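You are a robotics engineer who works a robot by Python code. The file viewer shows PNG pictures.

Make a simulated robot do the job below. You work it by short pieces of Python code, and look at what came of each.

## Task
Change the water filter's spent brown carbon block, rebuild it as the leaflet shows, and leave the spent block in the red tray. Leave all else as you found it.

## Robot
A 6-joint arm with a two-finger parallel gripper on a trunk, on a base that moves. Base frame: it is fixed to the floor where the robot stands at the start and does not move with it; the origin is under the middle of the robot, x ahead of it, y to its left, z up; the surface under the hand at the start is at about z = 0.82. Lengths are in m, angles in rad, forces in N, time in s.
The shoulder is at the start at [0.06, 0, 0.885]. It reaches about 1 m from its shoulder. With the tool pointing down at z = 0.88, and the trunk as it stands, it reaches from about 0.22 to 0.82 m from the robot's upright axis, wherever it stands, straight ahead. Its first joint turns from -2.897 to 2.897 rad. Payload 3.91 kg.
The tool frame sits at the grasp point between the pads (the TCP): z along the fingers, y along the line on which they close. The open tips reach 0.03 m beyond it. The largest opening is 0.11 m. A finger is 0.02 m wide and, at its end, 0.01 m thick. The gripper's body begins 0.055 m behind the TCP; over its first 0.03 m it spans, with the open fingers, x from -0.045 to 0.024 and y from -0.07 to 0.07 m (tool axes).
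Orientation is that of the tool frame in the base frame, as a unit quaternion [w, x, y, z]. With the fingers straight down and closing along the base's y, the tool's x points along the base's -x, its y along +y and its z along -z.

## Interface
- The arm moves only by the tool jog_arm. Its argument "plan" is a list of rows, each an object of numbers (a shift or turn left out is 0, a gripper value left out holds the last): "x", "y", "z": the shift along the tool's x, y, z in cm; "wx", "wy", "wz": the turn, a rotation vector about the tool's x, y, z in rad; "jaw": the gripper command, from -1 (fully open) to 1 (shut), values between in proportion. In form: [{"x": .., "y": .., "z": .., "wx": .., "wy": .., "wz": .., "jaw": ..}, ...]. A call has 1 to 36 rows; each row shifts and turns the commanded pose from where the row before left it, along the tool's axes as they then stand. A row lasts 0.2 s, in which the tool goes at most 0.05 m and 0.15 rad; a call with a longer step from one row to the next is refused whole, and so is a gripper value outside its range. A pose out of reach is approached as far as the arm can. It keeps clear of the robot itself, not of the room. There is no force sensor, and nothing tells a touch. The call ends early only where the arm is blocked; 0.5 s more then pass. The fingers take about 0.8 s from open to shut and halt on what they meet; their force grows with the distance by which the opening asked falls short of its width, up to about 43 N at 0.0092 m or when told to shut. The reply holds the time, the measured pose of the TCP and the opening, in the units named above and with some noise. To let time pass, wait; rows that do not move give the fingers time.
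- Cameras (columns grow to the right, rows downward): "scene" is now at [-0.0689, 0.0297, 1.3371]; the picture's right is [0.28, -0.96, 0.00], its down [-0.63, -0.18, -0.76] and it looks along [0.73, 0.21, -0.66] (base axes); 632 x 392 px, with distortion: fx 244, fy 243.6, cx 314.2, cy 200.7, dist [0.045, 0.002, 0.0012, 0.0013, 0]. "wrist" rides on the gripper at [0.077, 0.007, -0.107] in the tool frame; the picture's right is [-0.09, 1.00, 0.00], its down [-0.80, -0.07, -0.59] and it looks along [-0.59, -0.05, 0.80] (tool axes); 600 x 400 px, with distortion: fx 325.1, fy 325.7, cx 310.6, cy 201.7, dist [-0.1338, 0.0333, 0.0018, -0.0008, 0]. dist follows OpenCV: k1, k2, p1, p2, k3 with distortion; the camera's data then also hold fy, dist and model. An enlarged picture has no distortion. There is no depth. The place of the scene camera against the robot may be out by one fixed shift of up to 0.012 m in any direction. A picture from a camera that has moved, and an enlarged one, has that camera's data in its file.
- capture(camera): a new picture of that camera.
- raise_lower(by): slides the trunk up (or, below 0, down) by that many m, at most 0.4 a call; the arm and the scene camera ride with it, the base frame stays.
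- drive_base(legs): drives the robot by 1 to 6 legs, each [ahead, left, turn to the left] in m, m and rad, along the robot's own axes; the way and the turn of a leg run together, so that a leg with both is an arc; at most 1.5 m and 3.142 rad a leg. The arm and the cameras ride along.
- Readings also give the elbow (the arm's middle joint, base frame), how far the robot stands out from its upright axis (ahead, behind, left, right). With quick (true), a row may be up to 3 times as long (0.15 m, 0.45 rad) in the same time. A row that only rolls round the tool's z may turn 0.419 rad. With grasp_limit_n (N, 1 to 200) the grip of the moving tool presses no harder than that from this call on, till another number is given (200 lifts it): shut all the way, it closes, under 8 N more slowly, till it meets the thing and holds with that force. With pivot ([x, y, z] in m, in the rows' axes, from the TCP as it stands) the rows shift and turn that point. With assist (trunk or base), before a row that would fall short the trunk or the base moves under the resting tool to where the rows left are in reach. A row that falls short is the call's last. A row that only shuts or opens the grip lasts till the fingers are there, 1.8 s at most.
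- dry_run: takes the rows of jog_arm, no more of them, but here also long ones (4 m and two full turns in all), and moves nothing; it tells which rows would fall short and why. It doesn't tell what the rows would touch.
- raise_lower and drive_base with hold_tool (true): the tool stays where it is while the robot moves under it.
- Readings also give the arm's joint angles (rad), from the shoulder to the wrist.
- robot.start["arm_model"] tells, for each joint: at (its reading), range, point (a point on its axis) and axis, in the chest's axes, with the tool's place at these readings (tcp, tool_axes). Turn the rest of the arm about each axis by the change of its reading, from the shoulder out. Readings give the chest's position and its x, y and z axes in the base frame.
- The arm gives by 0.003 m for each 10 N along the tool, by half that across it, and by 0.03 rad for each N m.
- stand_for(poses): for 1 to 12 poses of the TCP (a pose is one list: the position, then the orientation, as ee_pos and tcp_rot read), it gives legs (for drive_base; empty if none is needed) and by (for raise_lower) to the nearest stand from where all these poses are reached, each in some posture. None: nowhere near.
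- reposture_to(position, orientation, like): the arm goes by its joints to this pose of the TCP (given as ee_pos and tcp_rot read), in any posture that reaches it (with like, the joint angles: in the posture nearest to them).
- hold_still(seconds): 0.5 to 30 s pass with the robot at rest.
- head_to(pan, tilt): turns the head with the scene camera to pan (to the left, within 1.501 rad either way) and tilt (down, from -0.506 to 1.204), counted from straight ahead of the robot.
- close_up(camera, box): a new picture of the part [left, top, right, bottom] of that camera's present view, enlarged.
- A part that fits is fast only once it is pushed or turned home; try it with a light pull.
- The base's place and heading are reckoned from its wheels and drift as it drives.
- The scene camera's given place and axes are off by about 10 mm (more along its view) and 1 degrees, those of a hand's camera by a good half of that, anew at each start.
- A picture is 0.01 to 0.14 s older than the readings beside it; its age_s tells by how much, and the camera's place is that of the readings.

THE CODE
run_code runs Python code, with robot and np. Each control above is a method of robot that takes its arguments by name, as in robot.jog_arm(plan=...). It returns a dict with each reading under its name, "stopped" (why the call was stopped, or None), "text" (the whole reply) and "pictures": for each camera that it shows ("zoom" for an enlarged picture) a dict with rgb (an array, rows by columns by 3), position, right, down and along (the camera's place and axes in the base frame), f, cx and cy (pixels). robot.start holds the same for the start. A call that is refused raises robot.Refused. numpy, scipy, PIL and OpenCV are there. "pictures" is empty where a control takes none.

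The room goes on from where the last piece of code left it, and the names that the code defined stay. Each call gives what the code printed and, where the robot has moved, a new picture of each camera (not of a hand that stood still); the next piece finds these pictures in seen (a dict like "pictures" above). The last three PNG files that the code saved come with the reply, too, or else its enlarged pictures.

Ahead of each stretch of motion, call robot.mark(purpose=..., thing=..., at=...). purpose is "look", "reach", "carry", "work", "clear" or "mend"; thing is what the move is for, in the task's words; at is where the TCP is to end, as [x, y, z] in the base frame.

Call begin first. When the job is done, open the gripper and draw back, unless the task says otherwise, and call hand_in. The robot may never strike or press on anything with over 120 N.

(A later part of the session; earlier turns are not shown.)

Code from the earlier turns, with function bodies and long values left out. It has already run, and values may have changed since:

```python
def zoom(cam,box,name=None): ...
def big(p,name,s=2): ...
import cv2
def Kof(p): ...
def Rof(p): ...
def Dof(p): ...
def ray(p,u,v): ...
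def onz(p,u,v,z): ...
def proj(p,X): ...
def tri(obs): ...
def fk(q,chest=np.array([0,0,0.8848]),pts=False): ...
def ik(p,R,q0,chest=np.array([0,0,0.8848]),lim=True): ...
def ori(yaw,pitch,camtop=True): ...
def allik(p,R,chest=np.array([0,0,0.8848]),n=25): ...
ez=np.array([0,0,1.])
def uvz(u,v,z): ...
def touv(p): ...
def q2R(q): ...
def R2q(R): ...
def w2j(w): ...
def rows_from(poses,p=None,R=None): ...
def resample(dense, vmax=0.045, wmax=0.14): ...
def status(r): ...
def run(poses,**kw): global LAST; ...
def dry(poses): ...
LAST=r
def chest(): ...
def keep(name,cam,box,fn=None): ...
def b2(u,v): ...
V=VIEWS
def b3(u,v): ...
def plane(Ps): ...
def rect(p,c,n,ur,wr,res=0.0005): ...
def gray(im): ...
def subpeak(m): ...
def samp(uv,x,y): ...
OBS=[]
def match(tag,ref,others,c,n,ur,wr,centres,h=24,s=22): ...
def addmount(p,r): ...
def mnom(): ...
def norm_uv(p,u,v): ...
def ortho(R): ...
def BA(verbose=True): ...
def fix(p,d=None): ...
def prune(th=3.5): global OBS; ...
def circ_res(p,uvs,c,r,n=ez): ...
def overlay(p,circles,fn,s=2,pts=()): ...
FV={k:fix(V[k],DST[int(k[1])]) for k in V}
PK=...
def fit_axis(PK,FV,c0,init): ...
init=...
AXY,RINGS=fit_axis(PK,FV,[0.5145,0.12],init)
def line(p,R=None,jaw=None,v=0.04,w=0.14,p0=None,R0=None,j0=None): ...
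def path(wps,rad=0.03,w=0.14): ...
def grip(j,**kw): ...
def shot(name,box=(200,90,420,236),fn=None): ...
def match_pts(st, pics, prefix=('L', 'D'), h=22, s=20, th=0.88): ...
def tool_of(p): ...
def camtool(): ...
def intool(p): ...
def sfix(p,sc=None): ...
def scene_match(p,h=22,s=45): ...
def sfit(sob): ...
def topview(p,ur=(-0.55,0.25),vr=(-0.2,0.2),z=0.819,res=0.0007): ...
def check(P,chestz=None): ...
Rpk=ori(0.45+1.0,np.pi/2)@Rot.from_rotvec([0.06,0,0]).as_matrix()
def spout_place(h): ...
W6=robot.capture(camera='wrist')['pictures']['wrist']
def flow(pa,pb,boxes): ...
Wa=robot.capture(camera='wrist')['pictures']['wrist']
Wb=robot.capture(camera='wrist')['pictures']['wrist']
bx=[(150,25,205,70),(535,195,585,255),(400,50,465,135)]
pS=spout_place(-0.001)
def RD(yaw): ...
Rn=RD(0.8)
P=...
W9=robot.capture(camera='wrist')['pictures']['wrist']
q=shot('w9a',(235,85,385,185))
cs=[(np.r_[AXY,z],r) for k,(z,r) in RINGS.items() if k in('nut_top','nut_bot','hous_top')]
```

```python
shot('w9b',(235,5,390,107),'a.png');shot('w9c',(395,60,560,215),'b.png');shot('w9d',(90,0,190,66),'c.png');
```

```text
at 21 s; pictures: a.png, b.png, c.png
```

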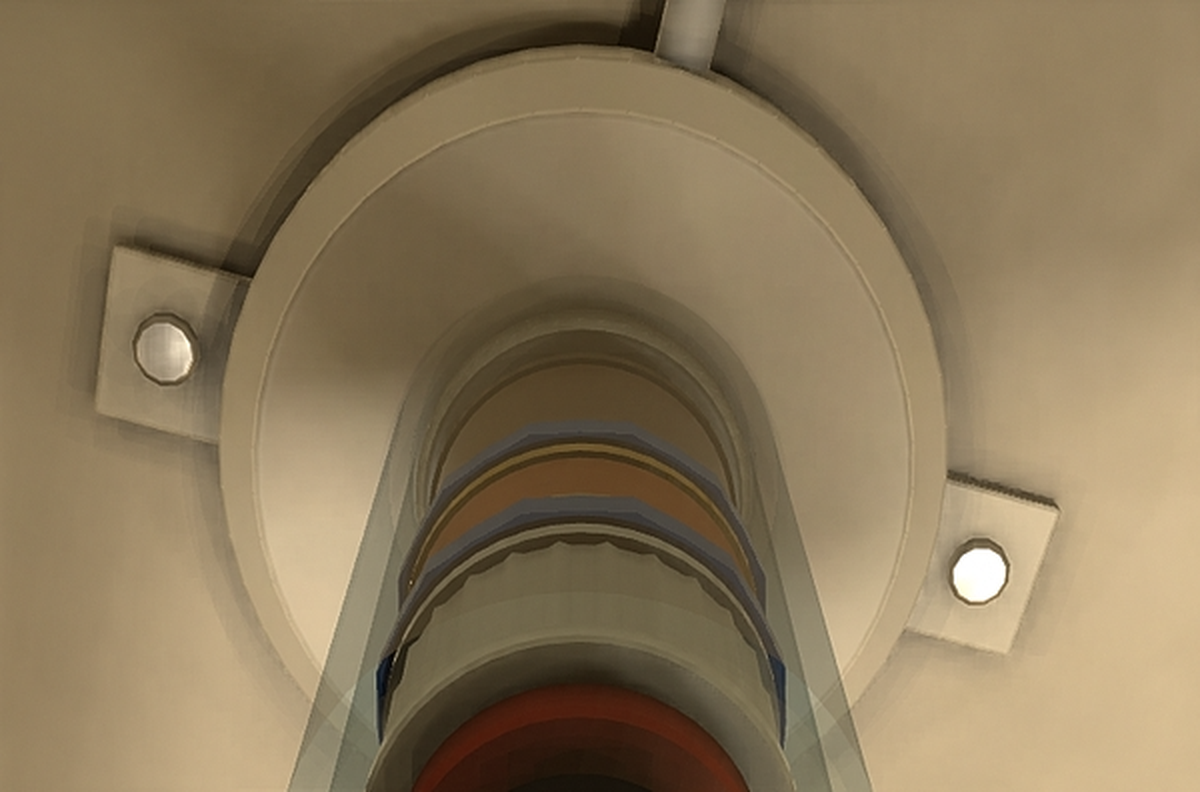

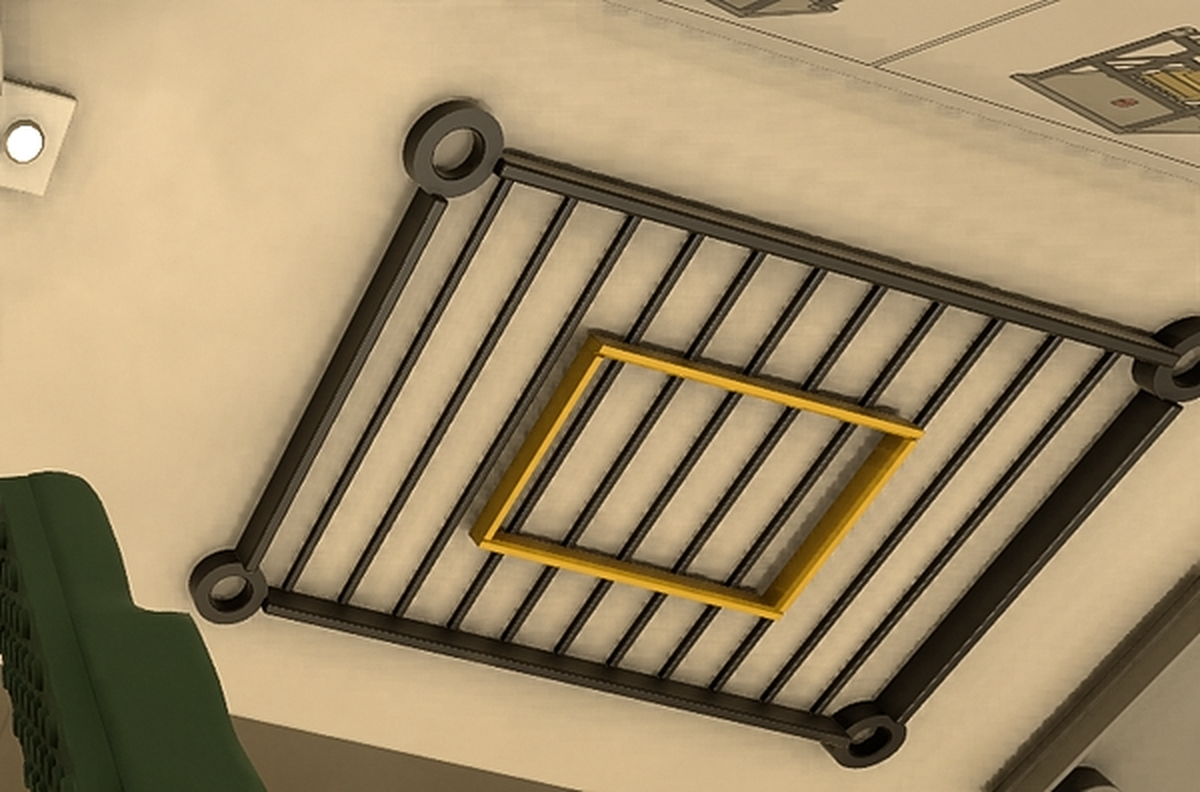

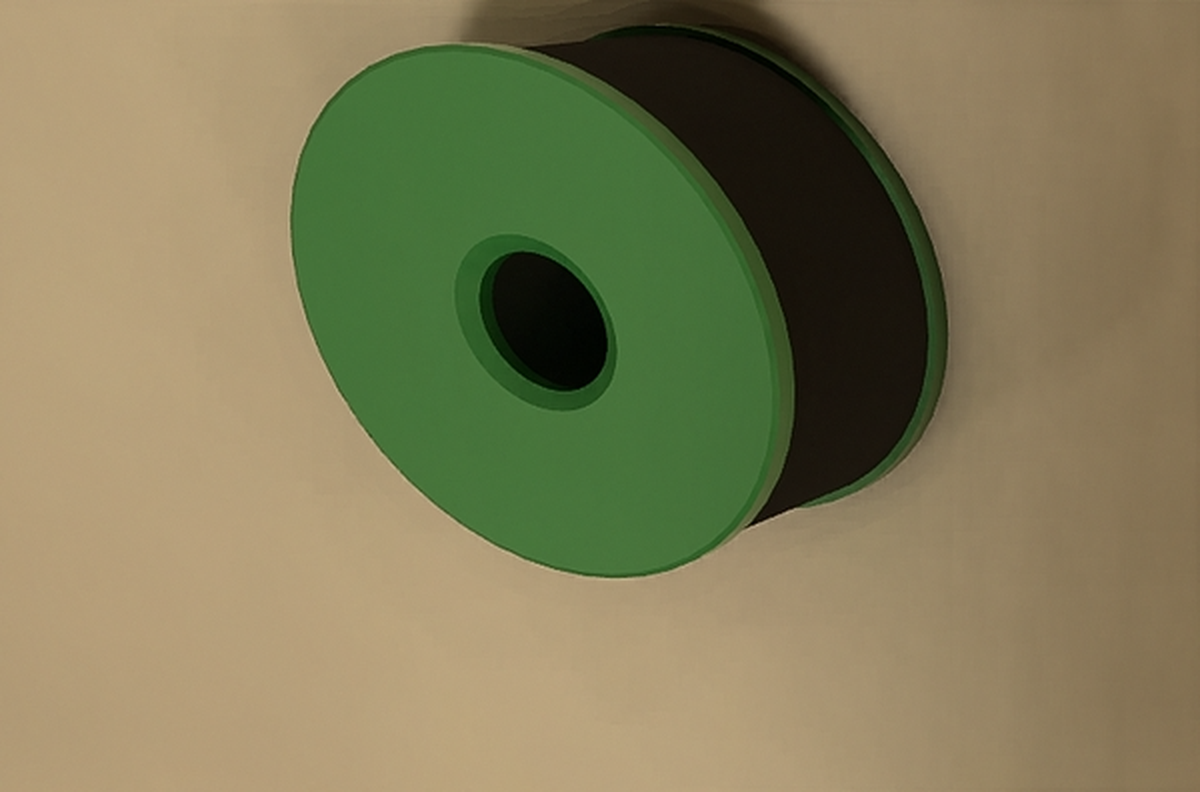

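```python
OBS=[o for o in OBS if not(o[0] in('lugL','lugR','rk1','rk2','gh') and o[1]==1) and o[0] not in('nuttop','sleevetop')]
for nm,o in dict(lugL=[(9,'w9b',163,349),(1,'w1b',958,236)],lugR=[(9,'w9b',980,573),(1,'w1b',250,644)],rk1=[(9,'w9c',231,591),(1,'w1f',276,76)],rk2=[(9,'w9c',458,153),(1,'w1f',446,285)],gh=[(9,'w9d',536,322),(1,'w1c',624,445)]).items():
    for s_,k,u,v in o: OBS.append((nm,s_,V[k],*b2(u,v),1.2 if k!='w1f' else 0.7))
MC,DST,WP=BA();prune()
for k in ['lugL','lugR','gh','sleeveT','rk1','rk2']: print(k,WP[k],touv(WP[k]))
FV.update({k:fix(V[k],DST[int(k[1])]) for k in V if int(k[1]) in DST})
PK2={k:list(v) for k,v in PK.items()}
PK2['nut_top'].append(('w9a',[(390,430),(450,305),(600,252),(745,305),(805,430),(745,575),(600,630),(452,578)]))
PK2['hous_top'].append(('w9a',[(262,280),(305,460),(410,562),(938,280),(895,460),(790,560)]))
PK2['red_top'].append(('w9a',[(400,280),(460,158),(600,102),(745,160),(803,290)]))
PK2['white_top'].append(('w9a',[(358,240),(430,85),(600,19),(770,82),(844,240)]))
PK2['base_top'].append(('w9b',[(258,450),(350,215),(590,110),(830,220),(912,450),(860,680),(310,660)]))
PK2['rod_tip']=[('w9a',[(551,590),(597,548),(643,588),(598,630)])]
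PK2['rod_sh']=[('w9a',[(535,578),(597,522),(659,576)])]
init.update(rod_tip=(1.048,0.0032),rod_sh=(1.046,0.0045))
AXY2,RINGS=fit_axis(PK2,FV,AXY,init)
vs=np.array([onz(FV['w9a'],*b2(*q),1.0225) for q in [(538,243),(655,241),(758,297),(812,393),(808,497),(752,583),(655,630),(545,631),(449,585),(391,497),(385,392),(436,301)]])
c=vs.mean(0);an=np.arctan2(vs[:,1]-c[1],vs[:,0]-c[0]);print(c,np.linalg.norm(vs-c,axis=1),np.angle(np.exp(12j*an).mean())/12)
```

```text
mount [  1.027   -1.8897 -10.4846   1.8036  -3.9259   1.5579] +- [0.2319 0.6745 1.0259 1.9863 1.3008 1.202 ]
g [ 0.0098 -0.0098  0.0291  0.0008  0.0241 -0.0653  0.0249  0.0454 -0.    ]
st [[-0.0538  0.4716  0.5324  0.6677 -2.1407  0.3228]
 [ 0.2868  0.047  -0.2055  1.6648  0.3715  0.14  ]
 [-0.0926 -0.0935  0.5513  0.3806 -1.0245  1.2154]
 [-0.2815 -0.1848 -0.1488 -1.6166  0.5892 -0.5672]
 [ 0.147  -0.1287 -0.6771  0.187  -1.3516  0.039 ]]
rms 0.23503974036379194 tool [-0.3  0.2  0.2  0.3  0.2  0.   0.1 -2.  -0.4 -0.4  0.8 -1.3 -0.2  0.2 -0.8  1.   0.3 -0.1  0.3  0.1 -0.4  0.3 -0.4 -0.4]
lugL [0.4866 0.1797 0.8232] [-0.0656 -0.0002  0.8232]
lugR [0.5443 0.0622 0.8234] [0.0654 0.0007 0.8234]
gh [0.4408 0.2852 0.8625] [-0.1804  0.0045  0.8625]
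sleeveT [0.5148 0.1208 1.0559] [-0.0002 -0.0004  1.0559]
rk1 [ 0.4954 -0.0762  0.822 ] [ 0.1687 -0.1035  0.822 ]
rk2 [ 0.6109 -0.0191  0.8232] [0.1675 0.0253 0.8232]
axis [0.5151 0.1209] [-0.0002 -0.0001  0.    ] rms 1.7711123342124626
sleeve_top [1.0561 0.0089]
sleeve_bot [1.032  0.0091]
nut_top [1.0244 0.016 ]
nut_bot [1.0123 0.0171]
wash_bot [1.0002 0.014 ]
red_top [0.9939 0.0175]
red_bot [0.9876 0.018 ]
white_top [0.9862 0.0217]
white_bot [0.9474 0.0222]
blue2_bot [0.9397 0.0235]
blue1_bot [0.9002 0.0224]
brown_bot [0.8585 0.0221]
hous_bot [0.8406 0.0287]
hous_top [0.9977 0.029 ]
base_top [0.8419 0.0494]
rod_tip [1.0454 0.0032]
rod_sh [1.0437 0.0044]
[0.5151 0.1208 1.0225] [0.0169 0.017  0.017  0.0169 0.017  0.0172 0.0169 0.017  0.0171 0.0169 0.0169 0.0169] -0.07141591906583657
at 21 s; pictures: none, as the robot has not moved
```

```python
F=np.r_[AXY2,0.];AXY=AXY2
Rn=RD(0.714);pn=uvz(0,0,1.0405)
run(path([(pn,Rn,w2j(0.046),0.02)]))
grip(1.0,grasp_limit_n=30)
Wa=robot.capture(camera='wrist')['pictures']['wrist']
shot('wAa',(225,95,405,215),'a.png')
robot.mark(purpose='work',thing='blue nut: take it off',at=(pn+ez*0.004).tolist())
run(line(pn+ez*0.004,v=0.002))
Wb=robot.capture(camera='wrist')['pictures']['wrist']
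shot('wBa',(225,95,405,215),'b.png')
```

```text
t 21.8 stopped None | tcp uvz [0.0004 0.0004 1.0417] err mm [ 0.5 -0.2  1.2] rot err mrad [-3.  -3.3 -0.9] width 0.0457 q [-0.401  0.428  1.428 -0.003  1.285  2.833] chest z 0.984
t 22.9 stopped None | tcp uvz [0.0008 0.0002 1.0418] err mm [ 0.5 -0.6  1.3] rot err mrad [-1.9 -0.7 -2.8] width 0.0329 q [-0.401  0.428  1.426 -0.005  1.286  2.833] chest z 0.9839
t 23.8 stopped None | tcp uvz [0.0007 0.0002 1.0418] err mm [ 0.5 -0.5 -2.7] rot err mrad [-4.4  0.5 -2.8] width 0.0329 q [-0.401  0.428  1.428 -0.005  1.288  2.834] chest z 0.9838
at 24 s; pictures: scene, wrist, a.png, b.png
```

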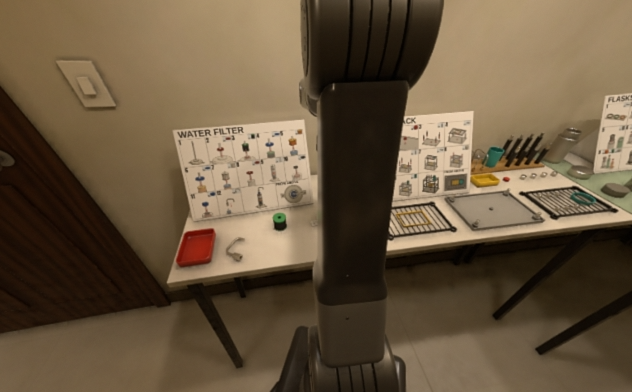

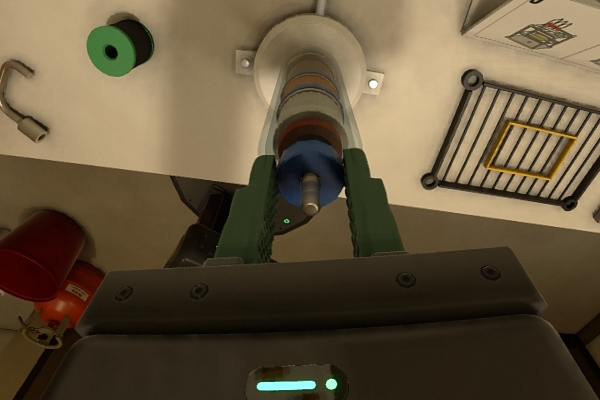

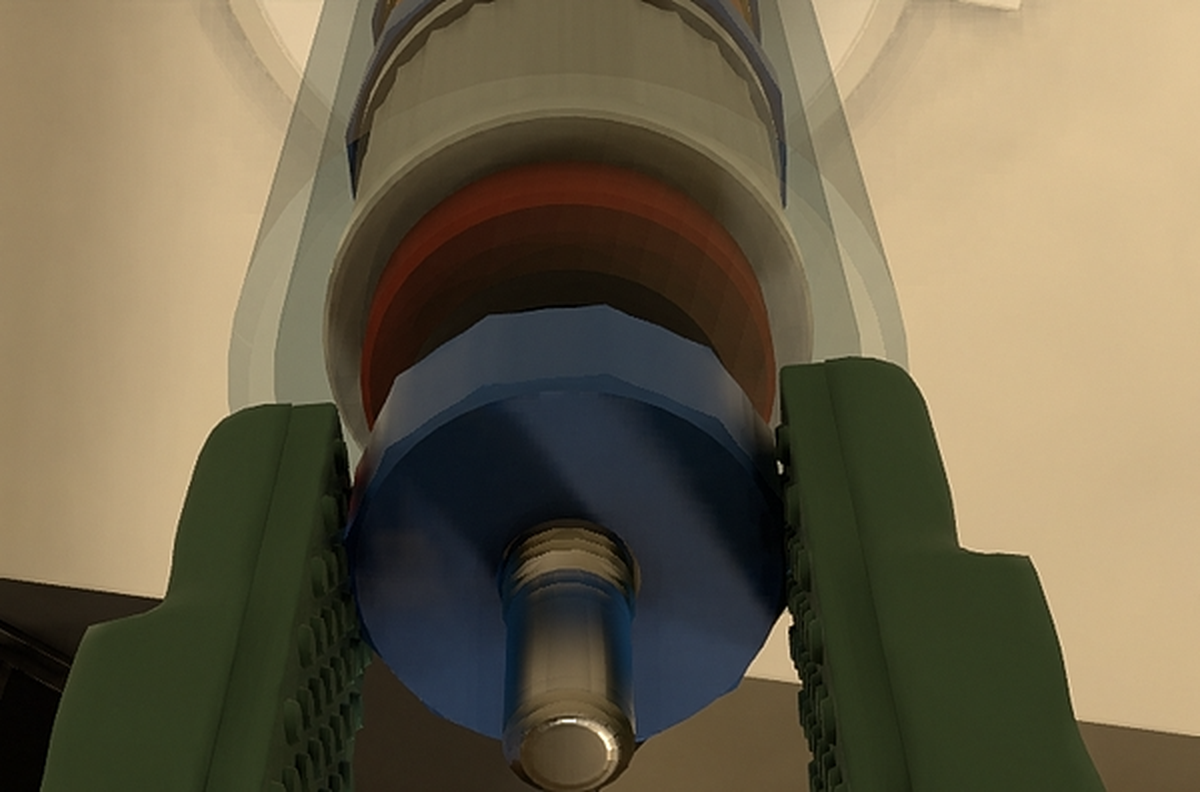

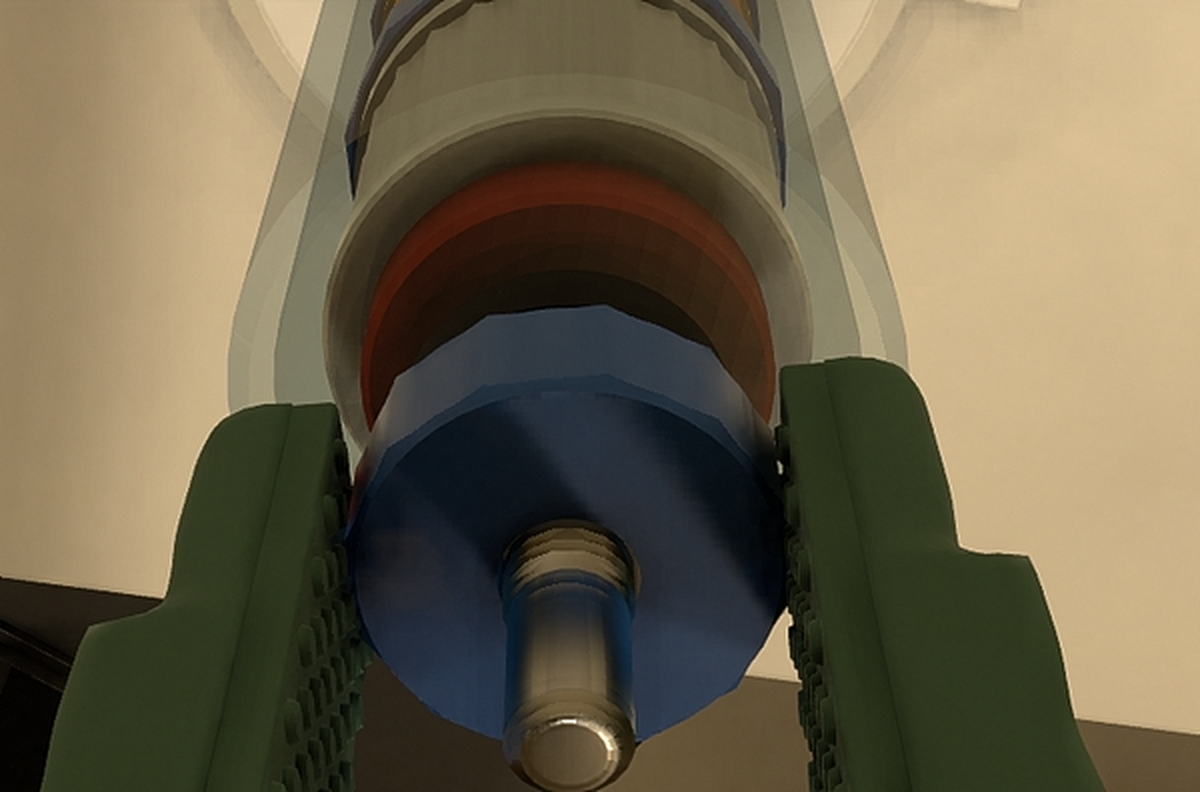

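```python
robot.mark(purpose='work',thing='blue nut: unscrew it',at=(pn+ez*0.003).tolist())
pc=pn+ez*0.003
run([(pc,RD(0.714+a),None) for a in (0.08,0.2,0.36,0.5236)],grasp_limit_n=40)
shot('wCa',(225,95,405,215),'b.png');
```

```text
t 25.0 stopped None | tcp uvz [0.0006 0.0001 1.0419] err mm [ 0.3 -0.5 -1.6] rot err mrad [-1.6 -1.2 -0.6] width 0.0325 q [-0.4    0.428  1.428 -0.003  1.286  2.304] chest z 0.9839
at 25 s; pictures: scene, wrist, b.png
```

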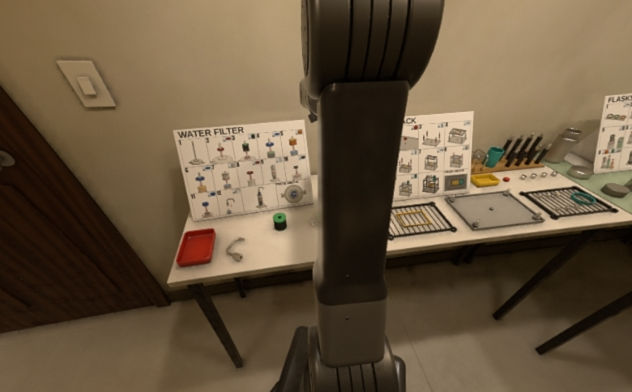

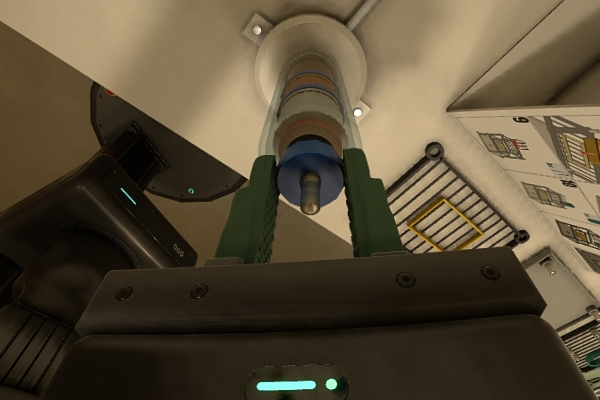

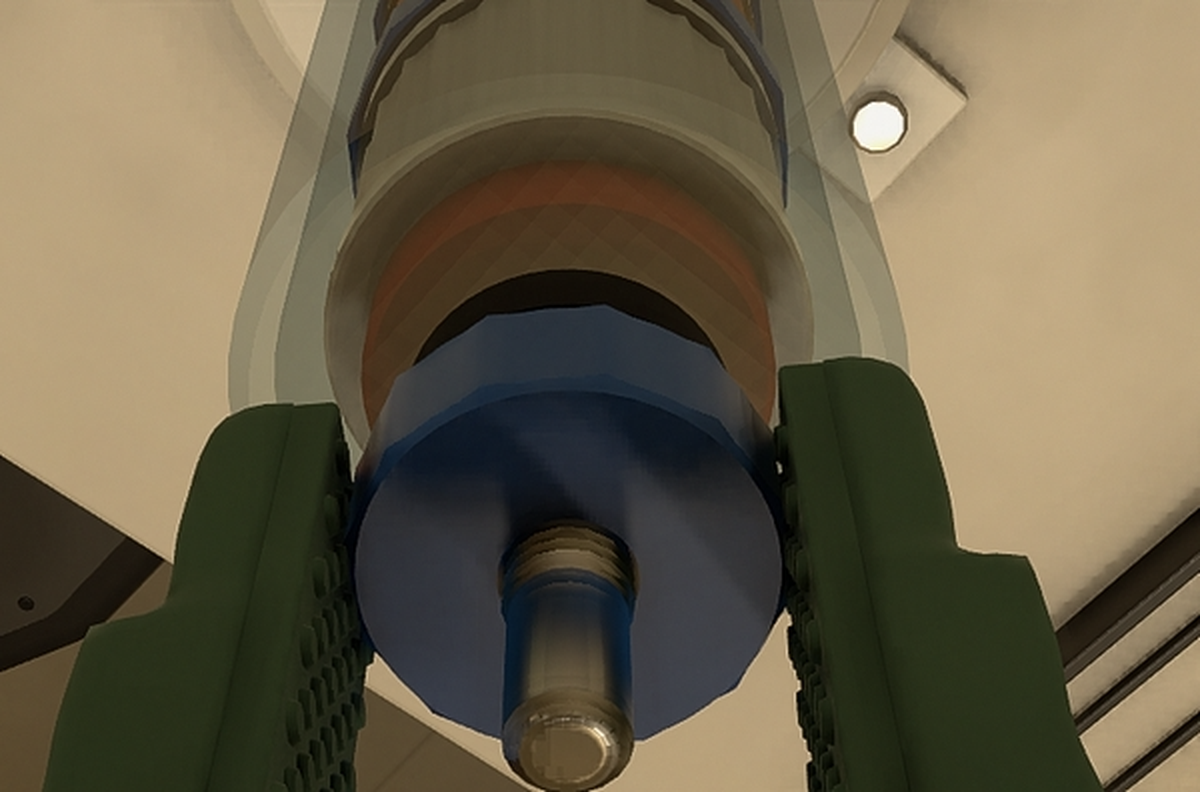

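```python
yaw=0.714+0.5236
run([(pc,RD(yaw+a),None) for a in (0.2,0.5,0.8,1.1,1.31)]);yaw+=1.31
shot('wDa',(225,95,405,215),'b.png')
bx=[(245,345,322,375),(200,50,370,100),(230,140,330,160),(100,195,175,240)]
for k in ['wBa','wCa','wDa']: print(flow(V['wAa'],V[k],bx))
```

```text
t 26.5 stopped None | tcp uvz [ 0.0006 -0.0002  1.0422] err mm [ 0.  -0.6 -1.3] rot err mrad [-1.3  2.5  3.6] width 0.0325 q [-0.4    0.429  1.424 -0.002  1.292  0.99 ] chest z 0.984
[(0.07, 0.08, 0.996), (-0.17, -0.05, 1.0), (0.0, 0.1, 0.999), (0.11, 0.03, 0.999)]
[(-1.84, -2.47, 0.736), (-0.38, -0.15, 0.979), (1.23, 1.08, 0.787), (0.55, -0.18, 0.991)]
[None, (17.22, 11.86, 0.922), (0.13, -0.0, 0.991), (0.59, -0.29, 0.987)]
at 26 s; pictures: scene, wrist, b.png
```

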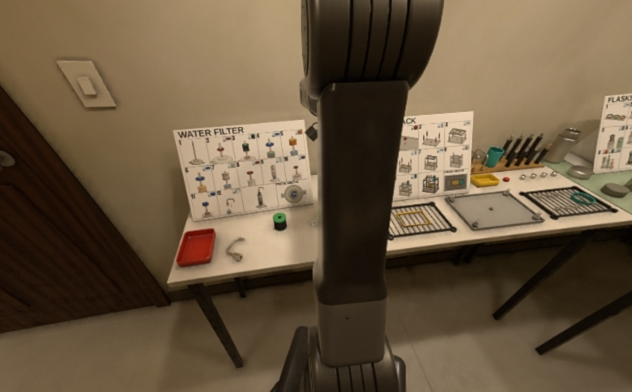

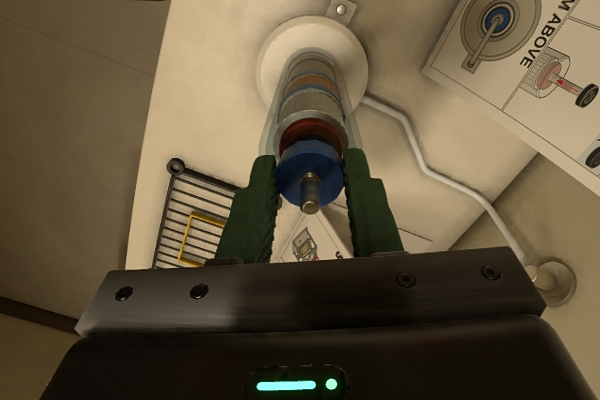

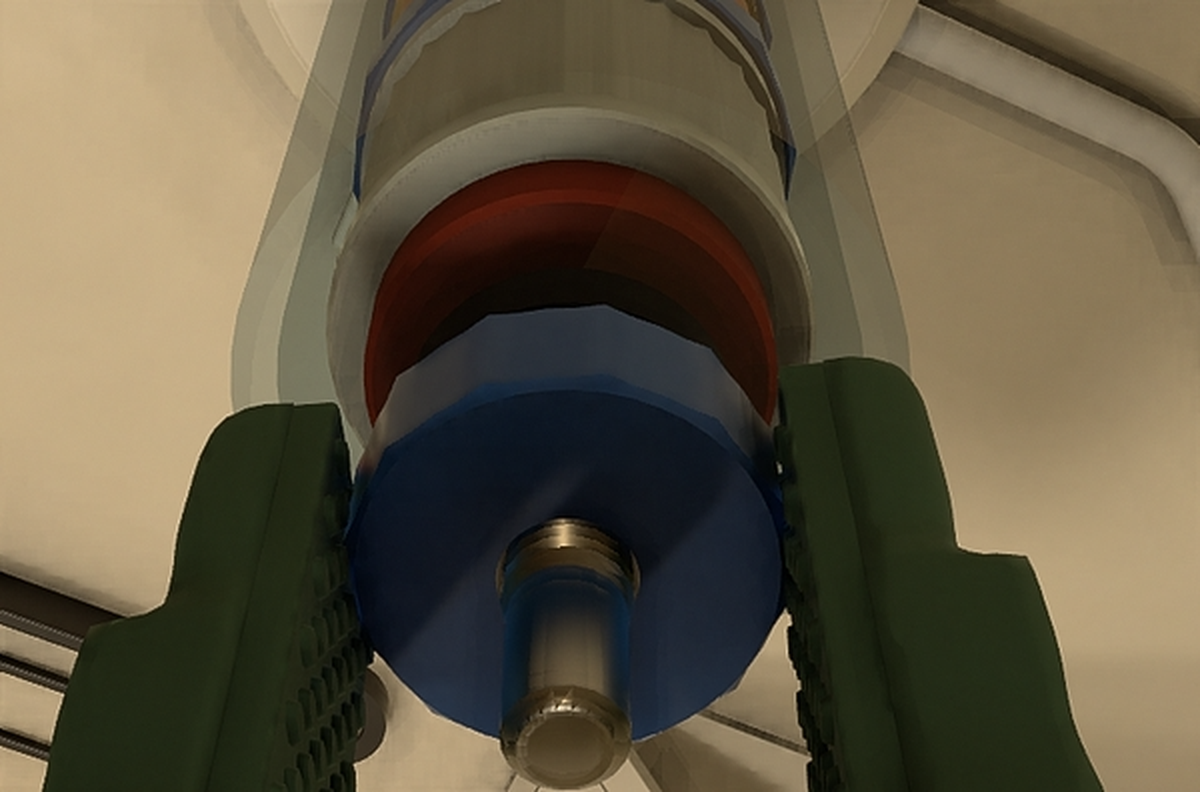

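```python
def turn(dy,dz,step=0.35):
    global yaw,pc
    n=int(np.ceil(abs(dy)/step));P=[(pc+ez*dz*(i+1)/n,RD(yaw+dy*(i+1)/n),None) for i in range(n)]
    yaw+=dy;pc=pc+ez*dz
    return run(P)
turn(1.9,0.001)
shot('wEa',(225,95,405,215),'a.png');
print(LAST['text'])
```

```text
t 28.3 stopped None | tcp uvz [-0.001   0.0001  1.0434] err mm [-0.4  1.  -1.1] rot err mrad [-4.   2.  -1.8] width 0.0325 q [-0.4    0.426  1.426 -0.003  1.29  -0.904] chest z 0.9839
time: 28.3
ee_pos: [0.5147, 0.1219, 1.0434]
tcp_rot: [-0.002, -0.607, 0.795, -0.001]
width: 0.0325
joint angles: [-0.4, 0.426, 0.0, 1.426, -0.003, 1.29, -0.904]
elbow: [0.1817, 0.0501, 1.3954]
joints allow a turn about the tool's z of: [3.84, -2.094]
trunk travel left (down, up): [-0.4, 0.14]
robot x, y, heading: [0.0022, 0.0032, 0.003]
stands out: [0.575, 0.28, 0.28, 0.28]
chest position: [0.0008, 0.0005, 0.9839]
chest axes: [[1.0, -0.0001, -0.0009], [0.0001, 1.0, -0.0005], [0.0009, 0.0005, 1.0]]
head pan, tilt: [0.283, 0.714]
at 28 s; pictures: scene, wrist, a.png
```

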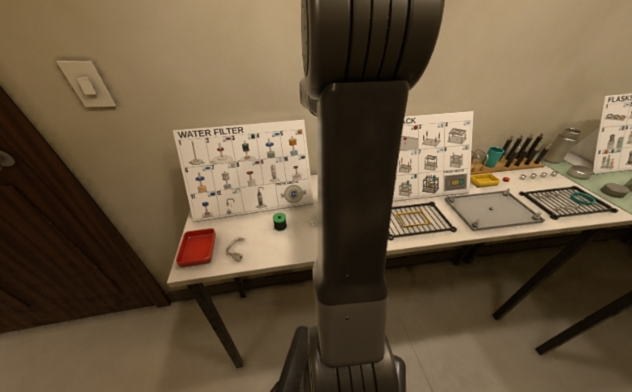

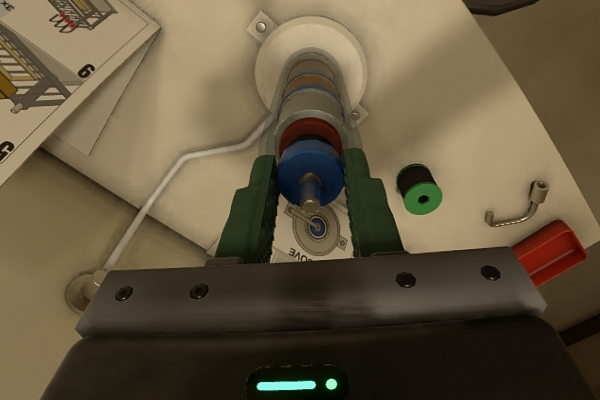

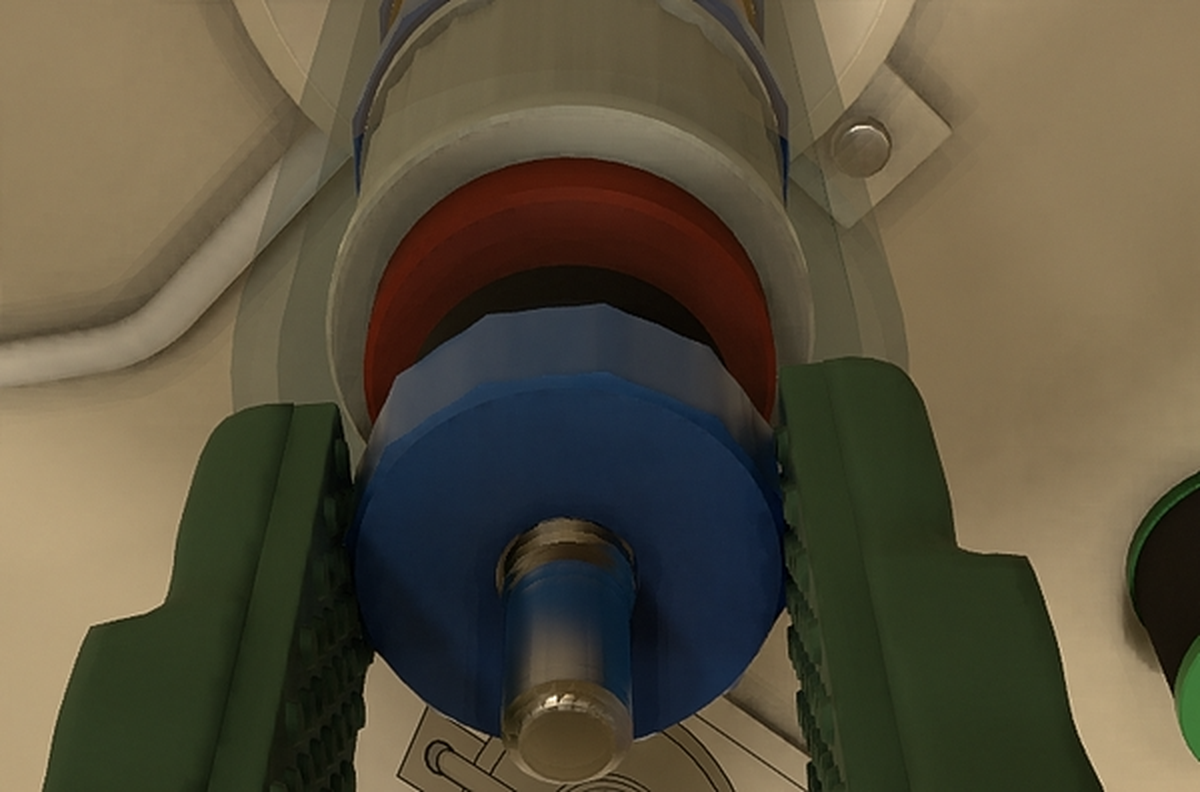

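```python
turn(2.0,0.001)
shot('wFa',(225,95,405,215),'a.png');print(yaw-0.714)
```

```text
t 29.8 stopped None | tcp uvz [-0.0012  0.0005  1.0439] err mm [-0.1  1.3 -1.6] rot err mrad [-1.8 -2.2 -0.3] width 0.0325 q [-0.4    0.424  1.426 -0.003  1.288 -2.904] chest z 0.9839
5.733599999999999
at 30 s; pictures: scene, wrist, a.png
```

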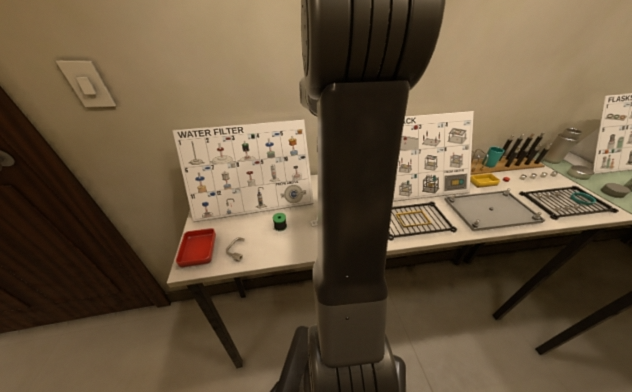

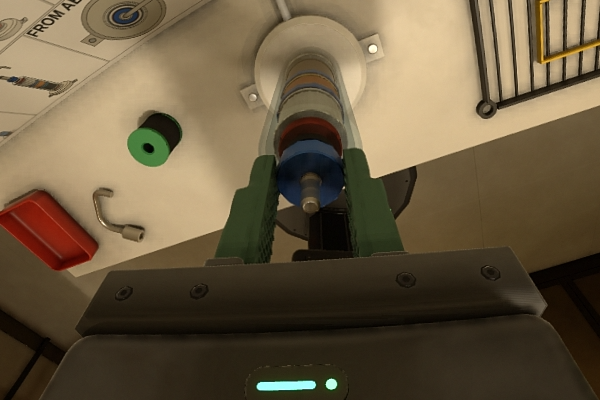

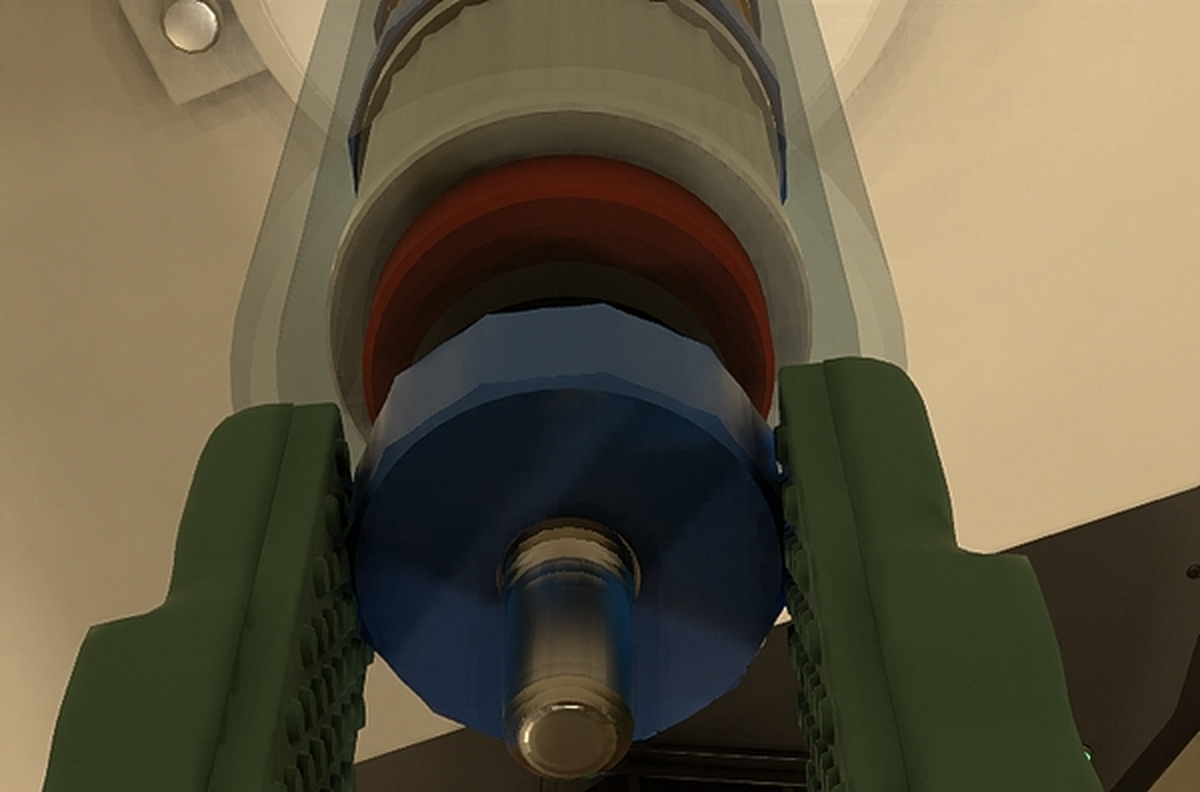

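```python
def regrip(dy,zc,wopen=0.046):
    global yaw,pc
    pz=uvz(0,0,zc);n=int(np.ceil(abs(dy)/0.415))
    P=[(pz,RD(yaw),w2j(wopen)),(pz,RD(yaw),w2j(wopen)),(pz,RD(yaw),w2j(wopen))]+[(pz,RD(yaw+dy*(i+1)/n),None) for i in range(n)]
    yaw+=dy;pc=pz
    run(P);grip(1.0)
TOT=yaw-0.714
regrip(-11*np.pi/6,1.0432)
shot('wGa',(225,95,405,215),'a.png')
turn(11*np.pi/6,0.0048,0.39);TOT+=11*np.pi/6
shot('wHa',(225,95,405,215),'b.png');
```

```text
t 33.7 stopped None | tcp uvz [-0.     -0.0008  1.0454] err mm [-0.8 -0.3  2.2] rot err mrad [-3.9  5.  -0.9] width 0.0467 q [-0.398  0.428  1.419  0.     1.297  2.854] chest z 0.984
t 34.6 stopped None | tcp uvz [ 0.0008 -0.0005  1.0458] err mm [-0.1 -0.9  2.6] rot err mrad [-2.7  7.5 -0.9] width 0.0326 q [-0.398  0.428  1.417  0.     1.3    2.854] chest z 0.984
t 38.1 stopped None | tcp uvz [-0.0004  0.0002  1.0475] err mm [ 0.   0.5 -0.5] rot err mrad [4.  0.3 5.9] width 0.0326 q [-0.396  0.422  1.417  0.003  1.299 -2.916] chest z 0.9839
at 38 s; pictures: scene, wrist, a.png, b.png
```

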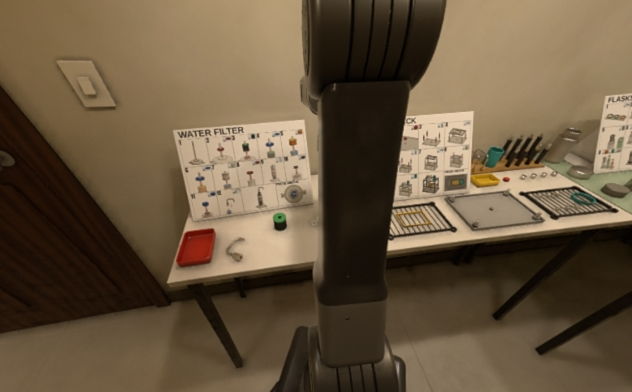

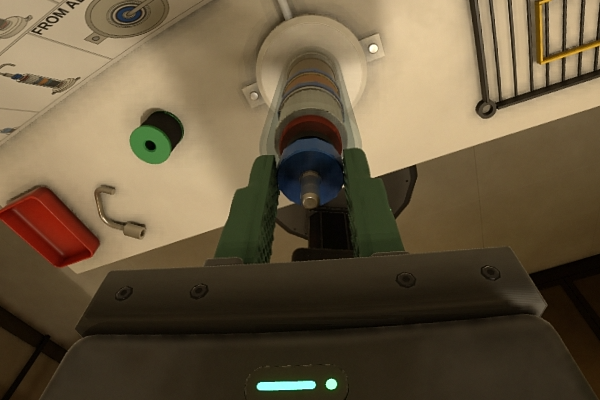

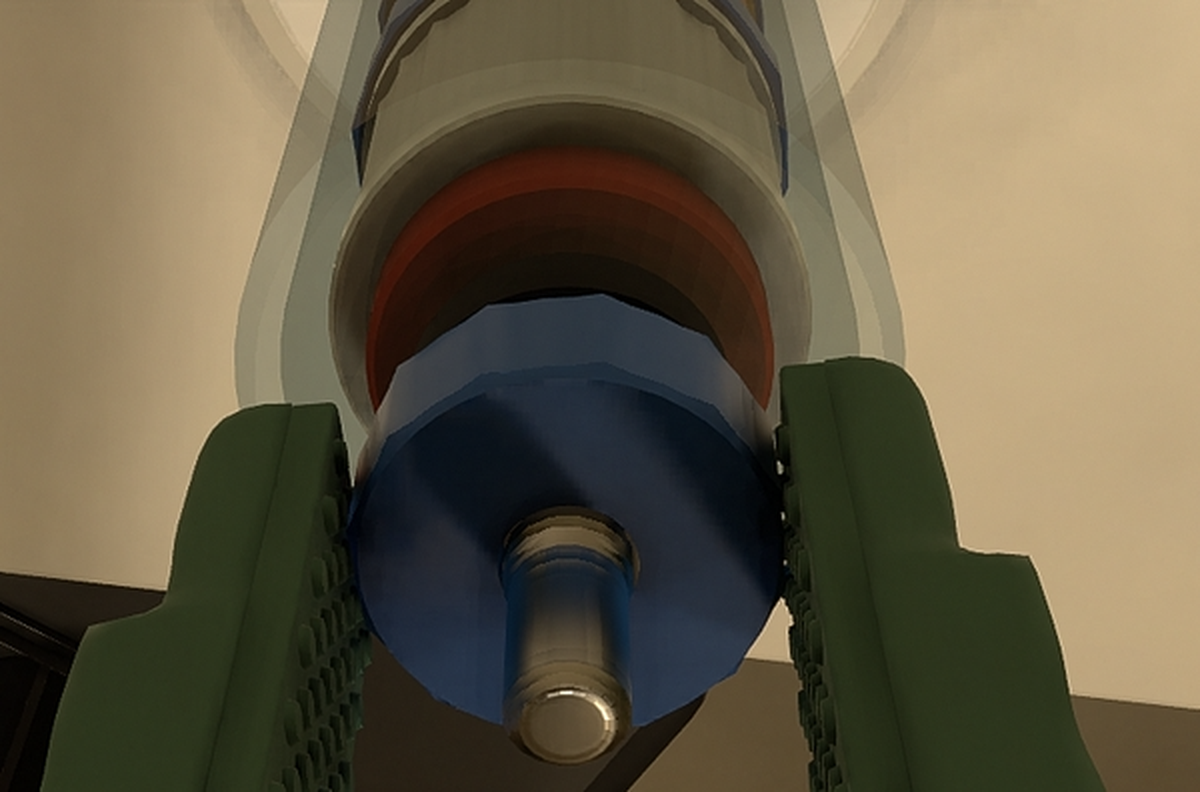

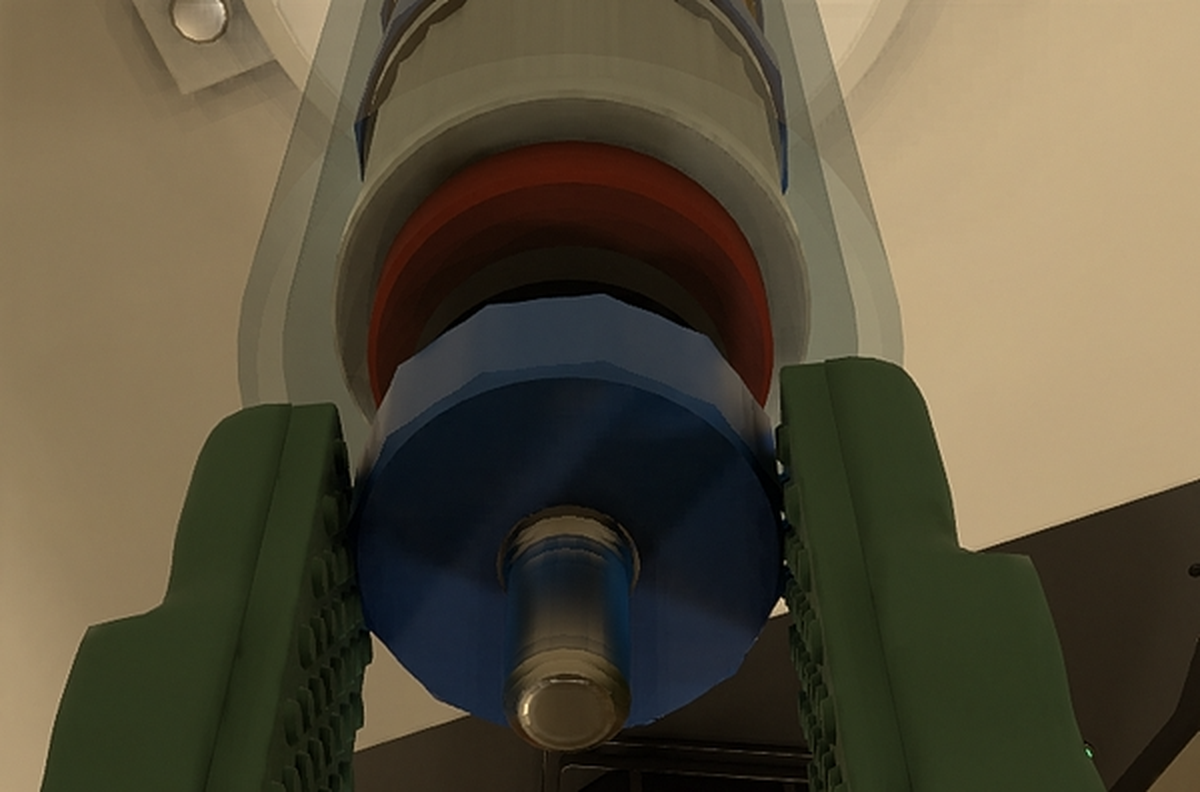

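```python
run(line(pc+ez*0.003,v=0.003));pc=pc+ez*0.003
shot('wIa',(225,95,405,215),'a.png');
```

```text
t 38.4 stopped None | tcp uvz [-0.0005  0.0003  1.0475] err mm [ 0.   0.6 -3.5] rot err mrad [1.8 2.2 5.9] width 0.0326 q [-0.398  0.422  1.417  0.002  1.3   -2.915] chest z 0.9837
at 38 s; pictures: scene, wrist, a.png
```

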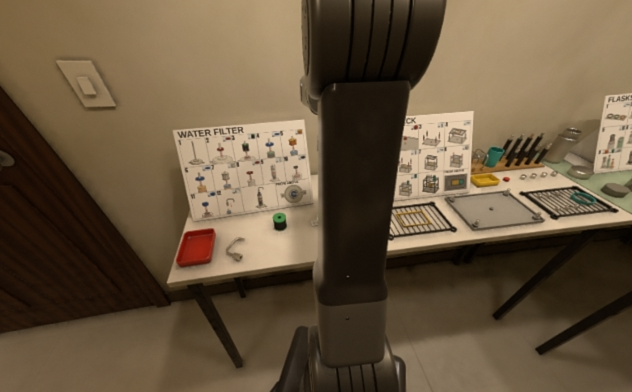

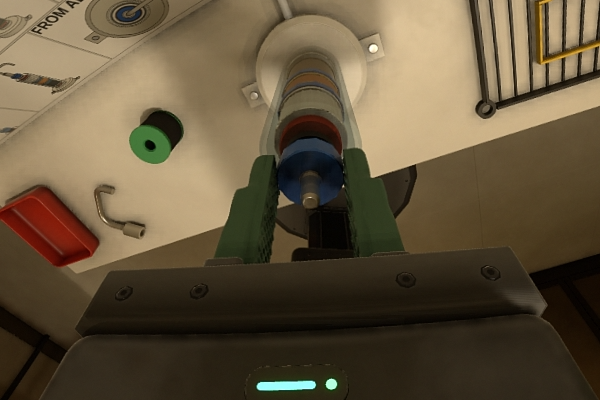

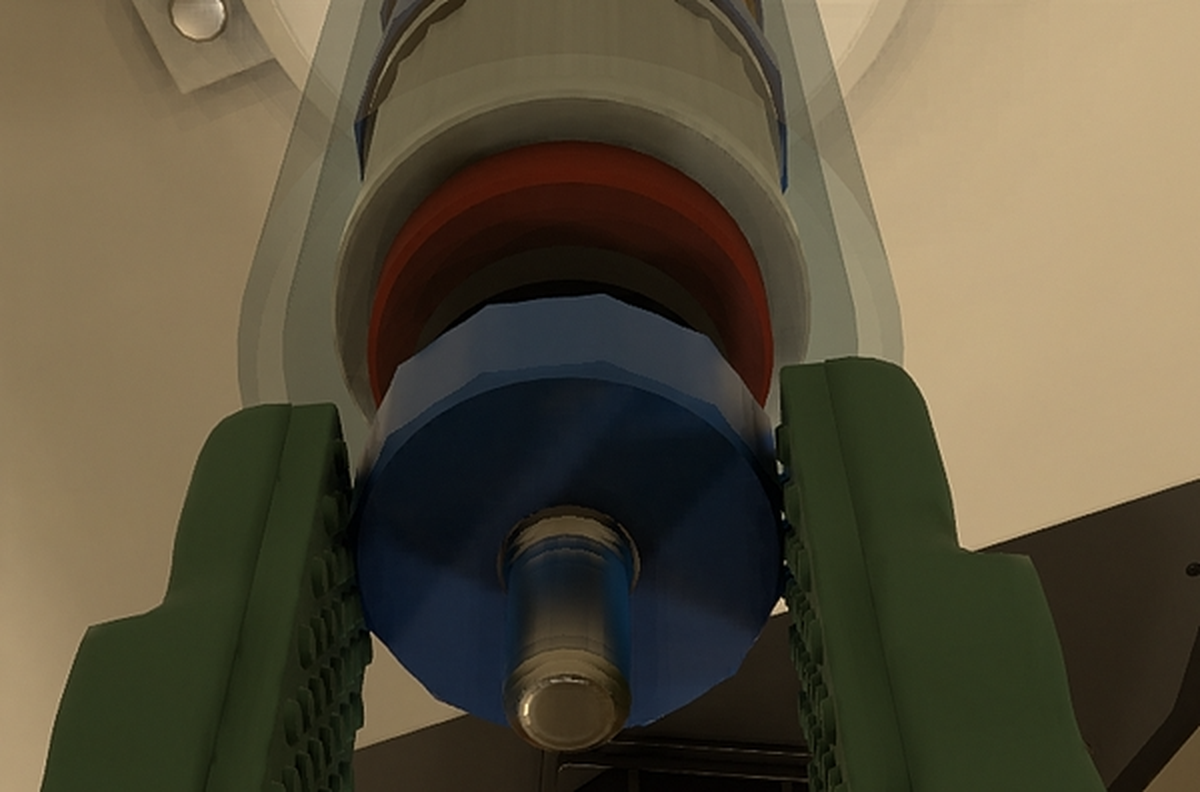

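```python
def sweep_off(total=11*np.pi/6,parts=3):
    global TOT,pc
    z0=LAST['ee_pos'][2]
    for k in range(parts):
        d=total/parts
        target=z0+0.002*d*(k+1)/(2*np.pi)+0.0025
        turn(d,target-pc[2],0.39);TOT+=d
        rise=LAST['ee_pos'][2]-z0-0.002*d*(k+1)/(2*np.pi)
        print('total turns %.2f extra rise %.1f mm'%(TOT/2/np.pi,rise*1000))
        if rise>0.0013: return True
    return False
regrip(-11*np.pi/6,1.0438)
free=sweep_off();print(free)
shot('wJa',(225,95,405,215),'a.png');
```

```text
t 42.3 stopped None | tcp uvz [-0.001  -0.0007  1.0449] err mm [-1.1  0.6  1.1] rot err mrad [-3.9  5.  -0.9] width 0.046 q [-0.4    0.428  1.417  0.     1.302  2.855] chest z 0.984
t 43.3 stopped None | tcp uvz [ 0.0002 -0.0004  1.044 ] err mm [-0.3 -0.3  0.2] rot err mrad [-1.3  3.8 -2.8] width 0.0325 q [-0.4    0.424  1.421  0.     1.295  2.855] chest z 0.984
t 44.8 stopped None | tcp uvz [ 0.0002 -0.0005  1.0444] err mm [-0.4 -0.4 -2.7] rot err mrad [-0.5 -1.9  7.9] width 0.0325 q [-0.398  0.422  1.421  0.     1.297  0.927] chest z 0.9839
total turns 2.13 extra rise -0.2 mm
t 46.1 stopped None | tcp uvz [-0.0001 -0.0014  1.0469] err mm [-1.3 -0.5 -0.8] rot err mrad [0.5 5.6 0.5] width 0.0325 q [-0.396  0.424  1.417  0.002  1.302 -0.991] chest z 0.9839
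total turns 2.44 extra rise 1.7 mm
True
at 46 s; pictures: scene, wrist, a.png
```

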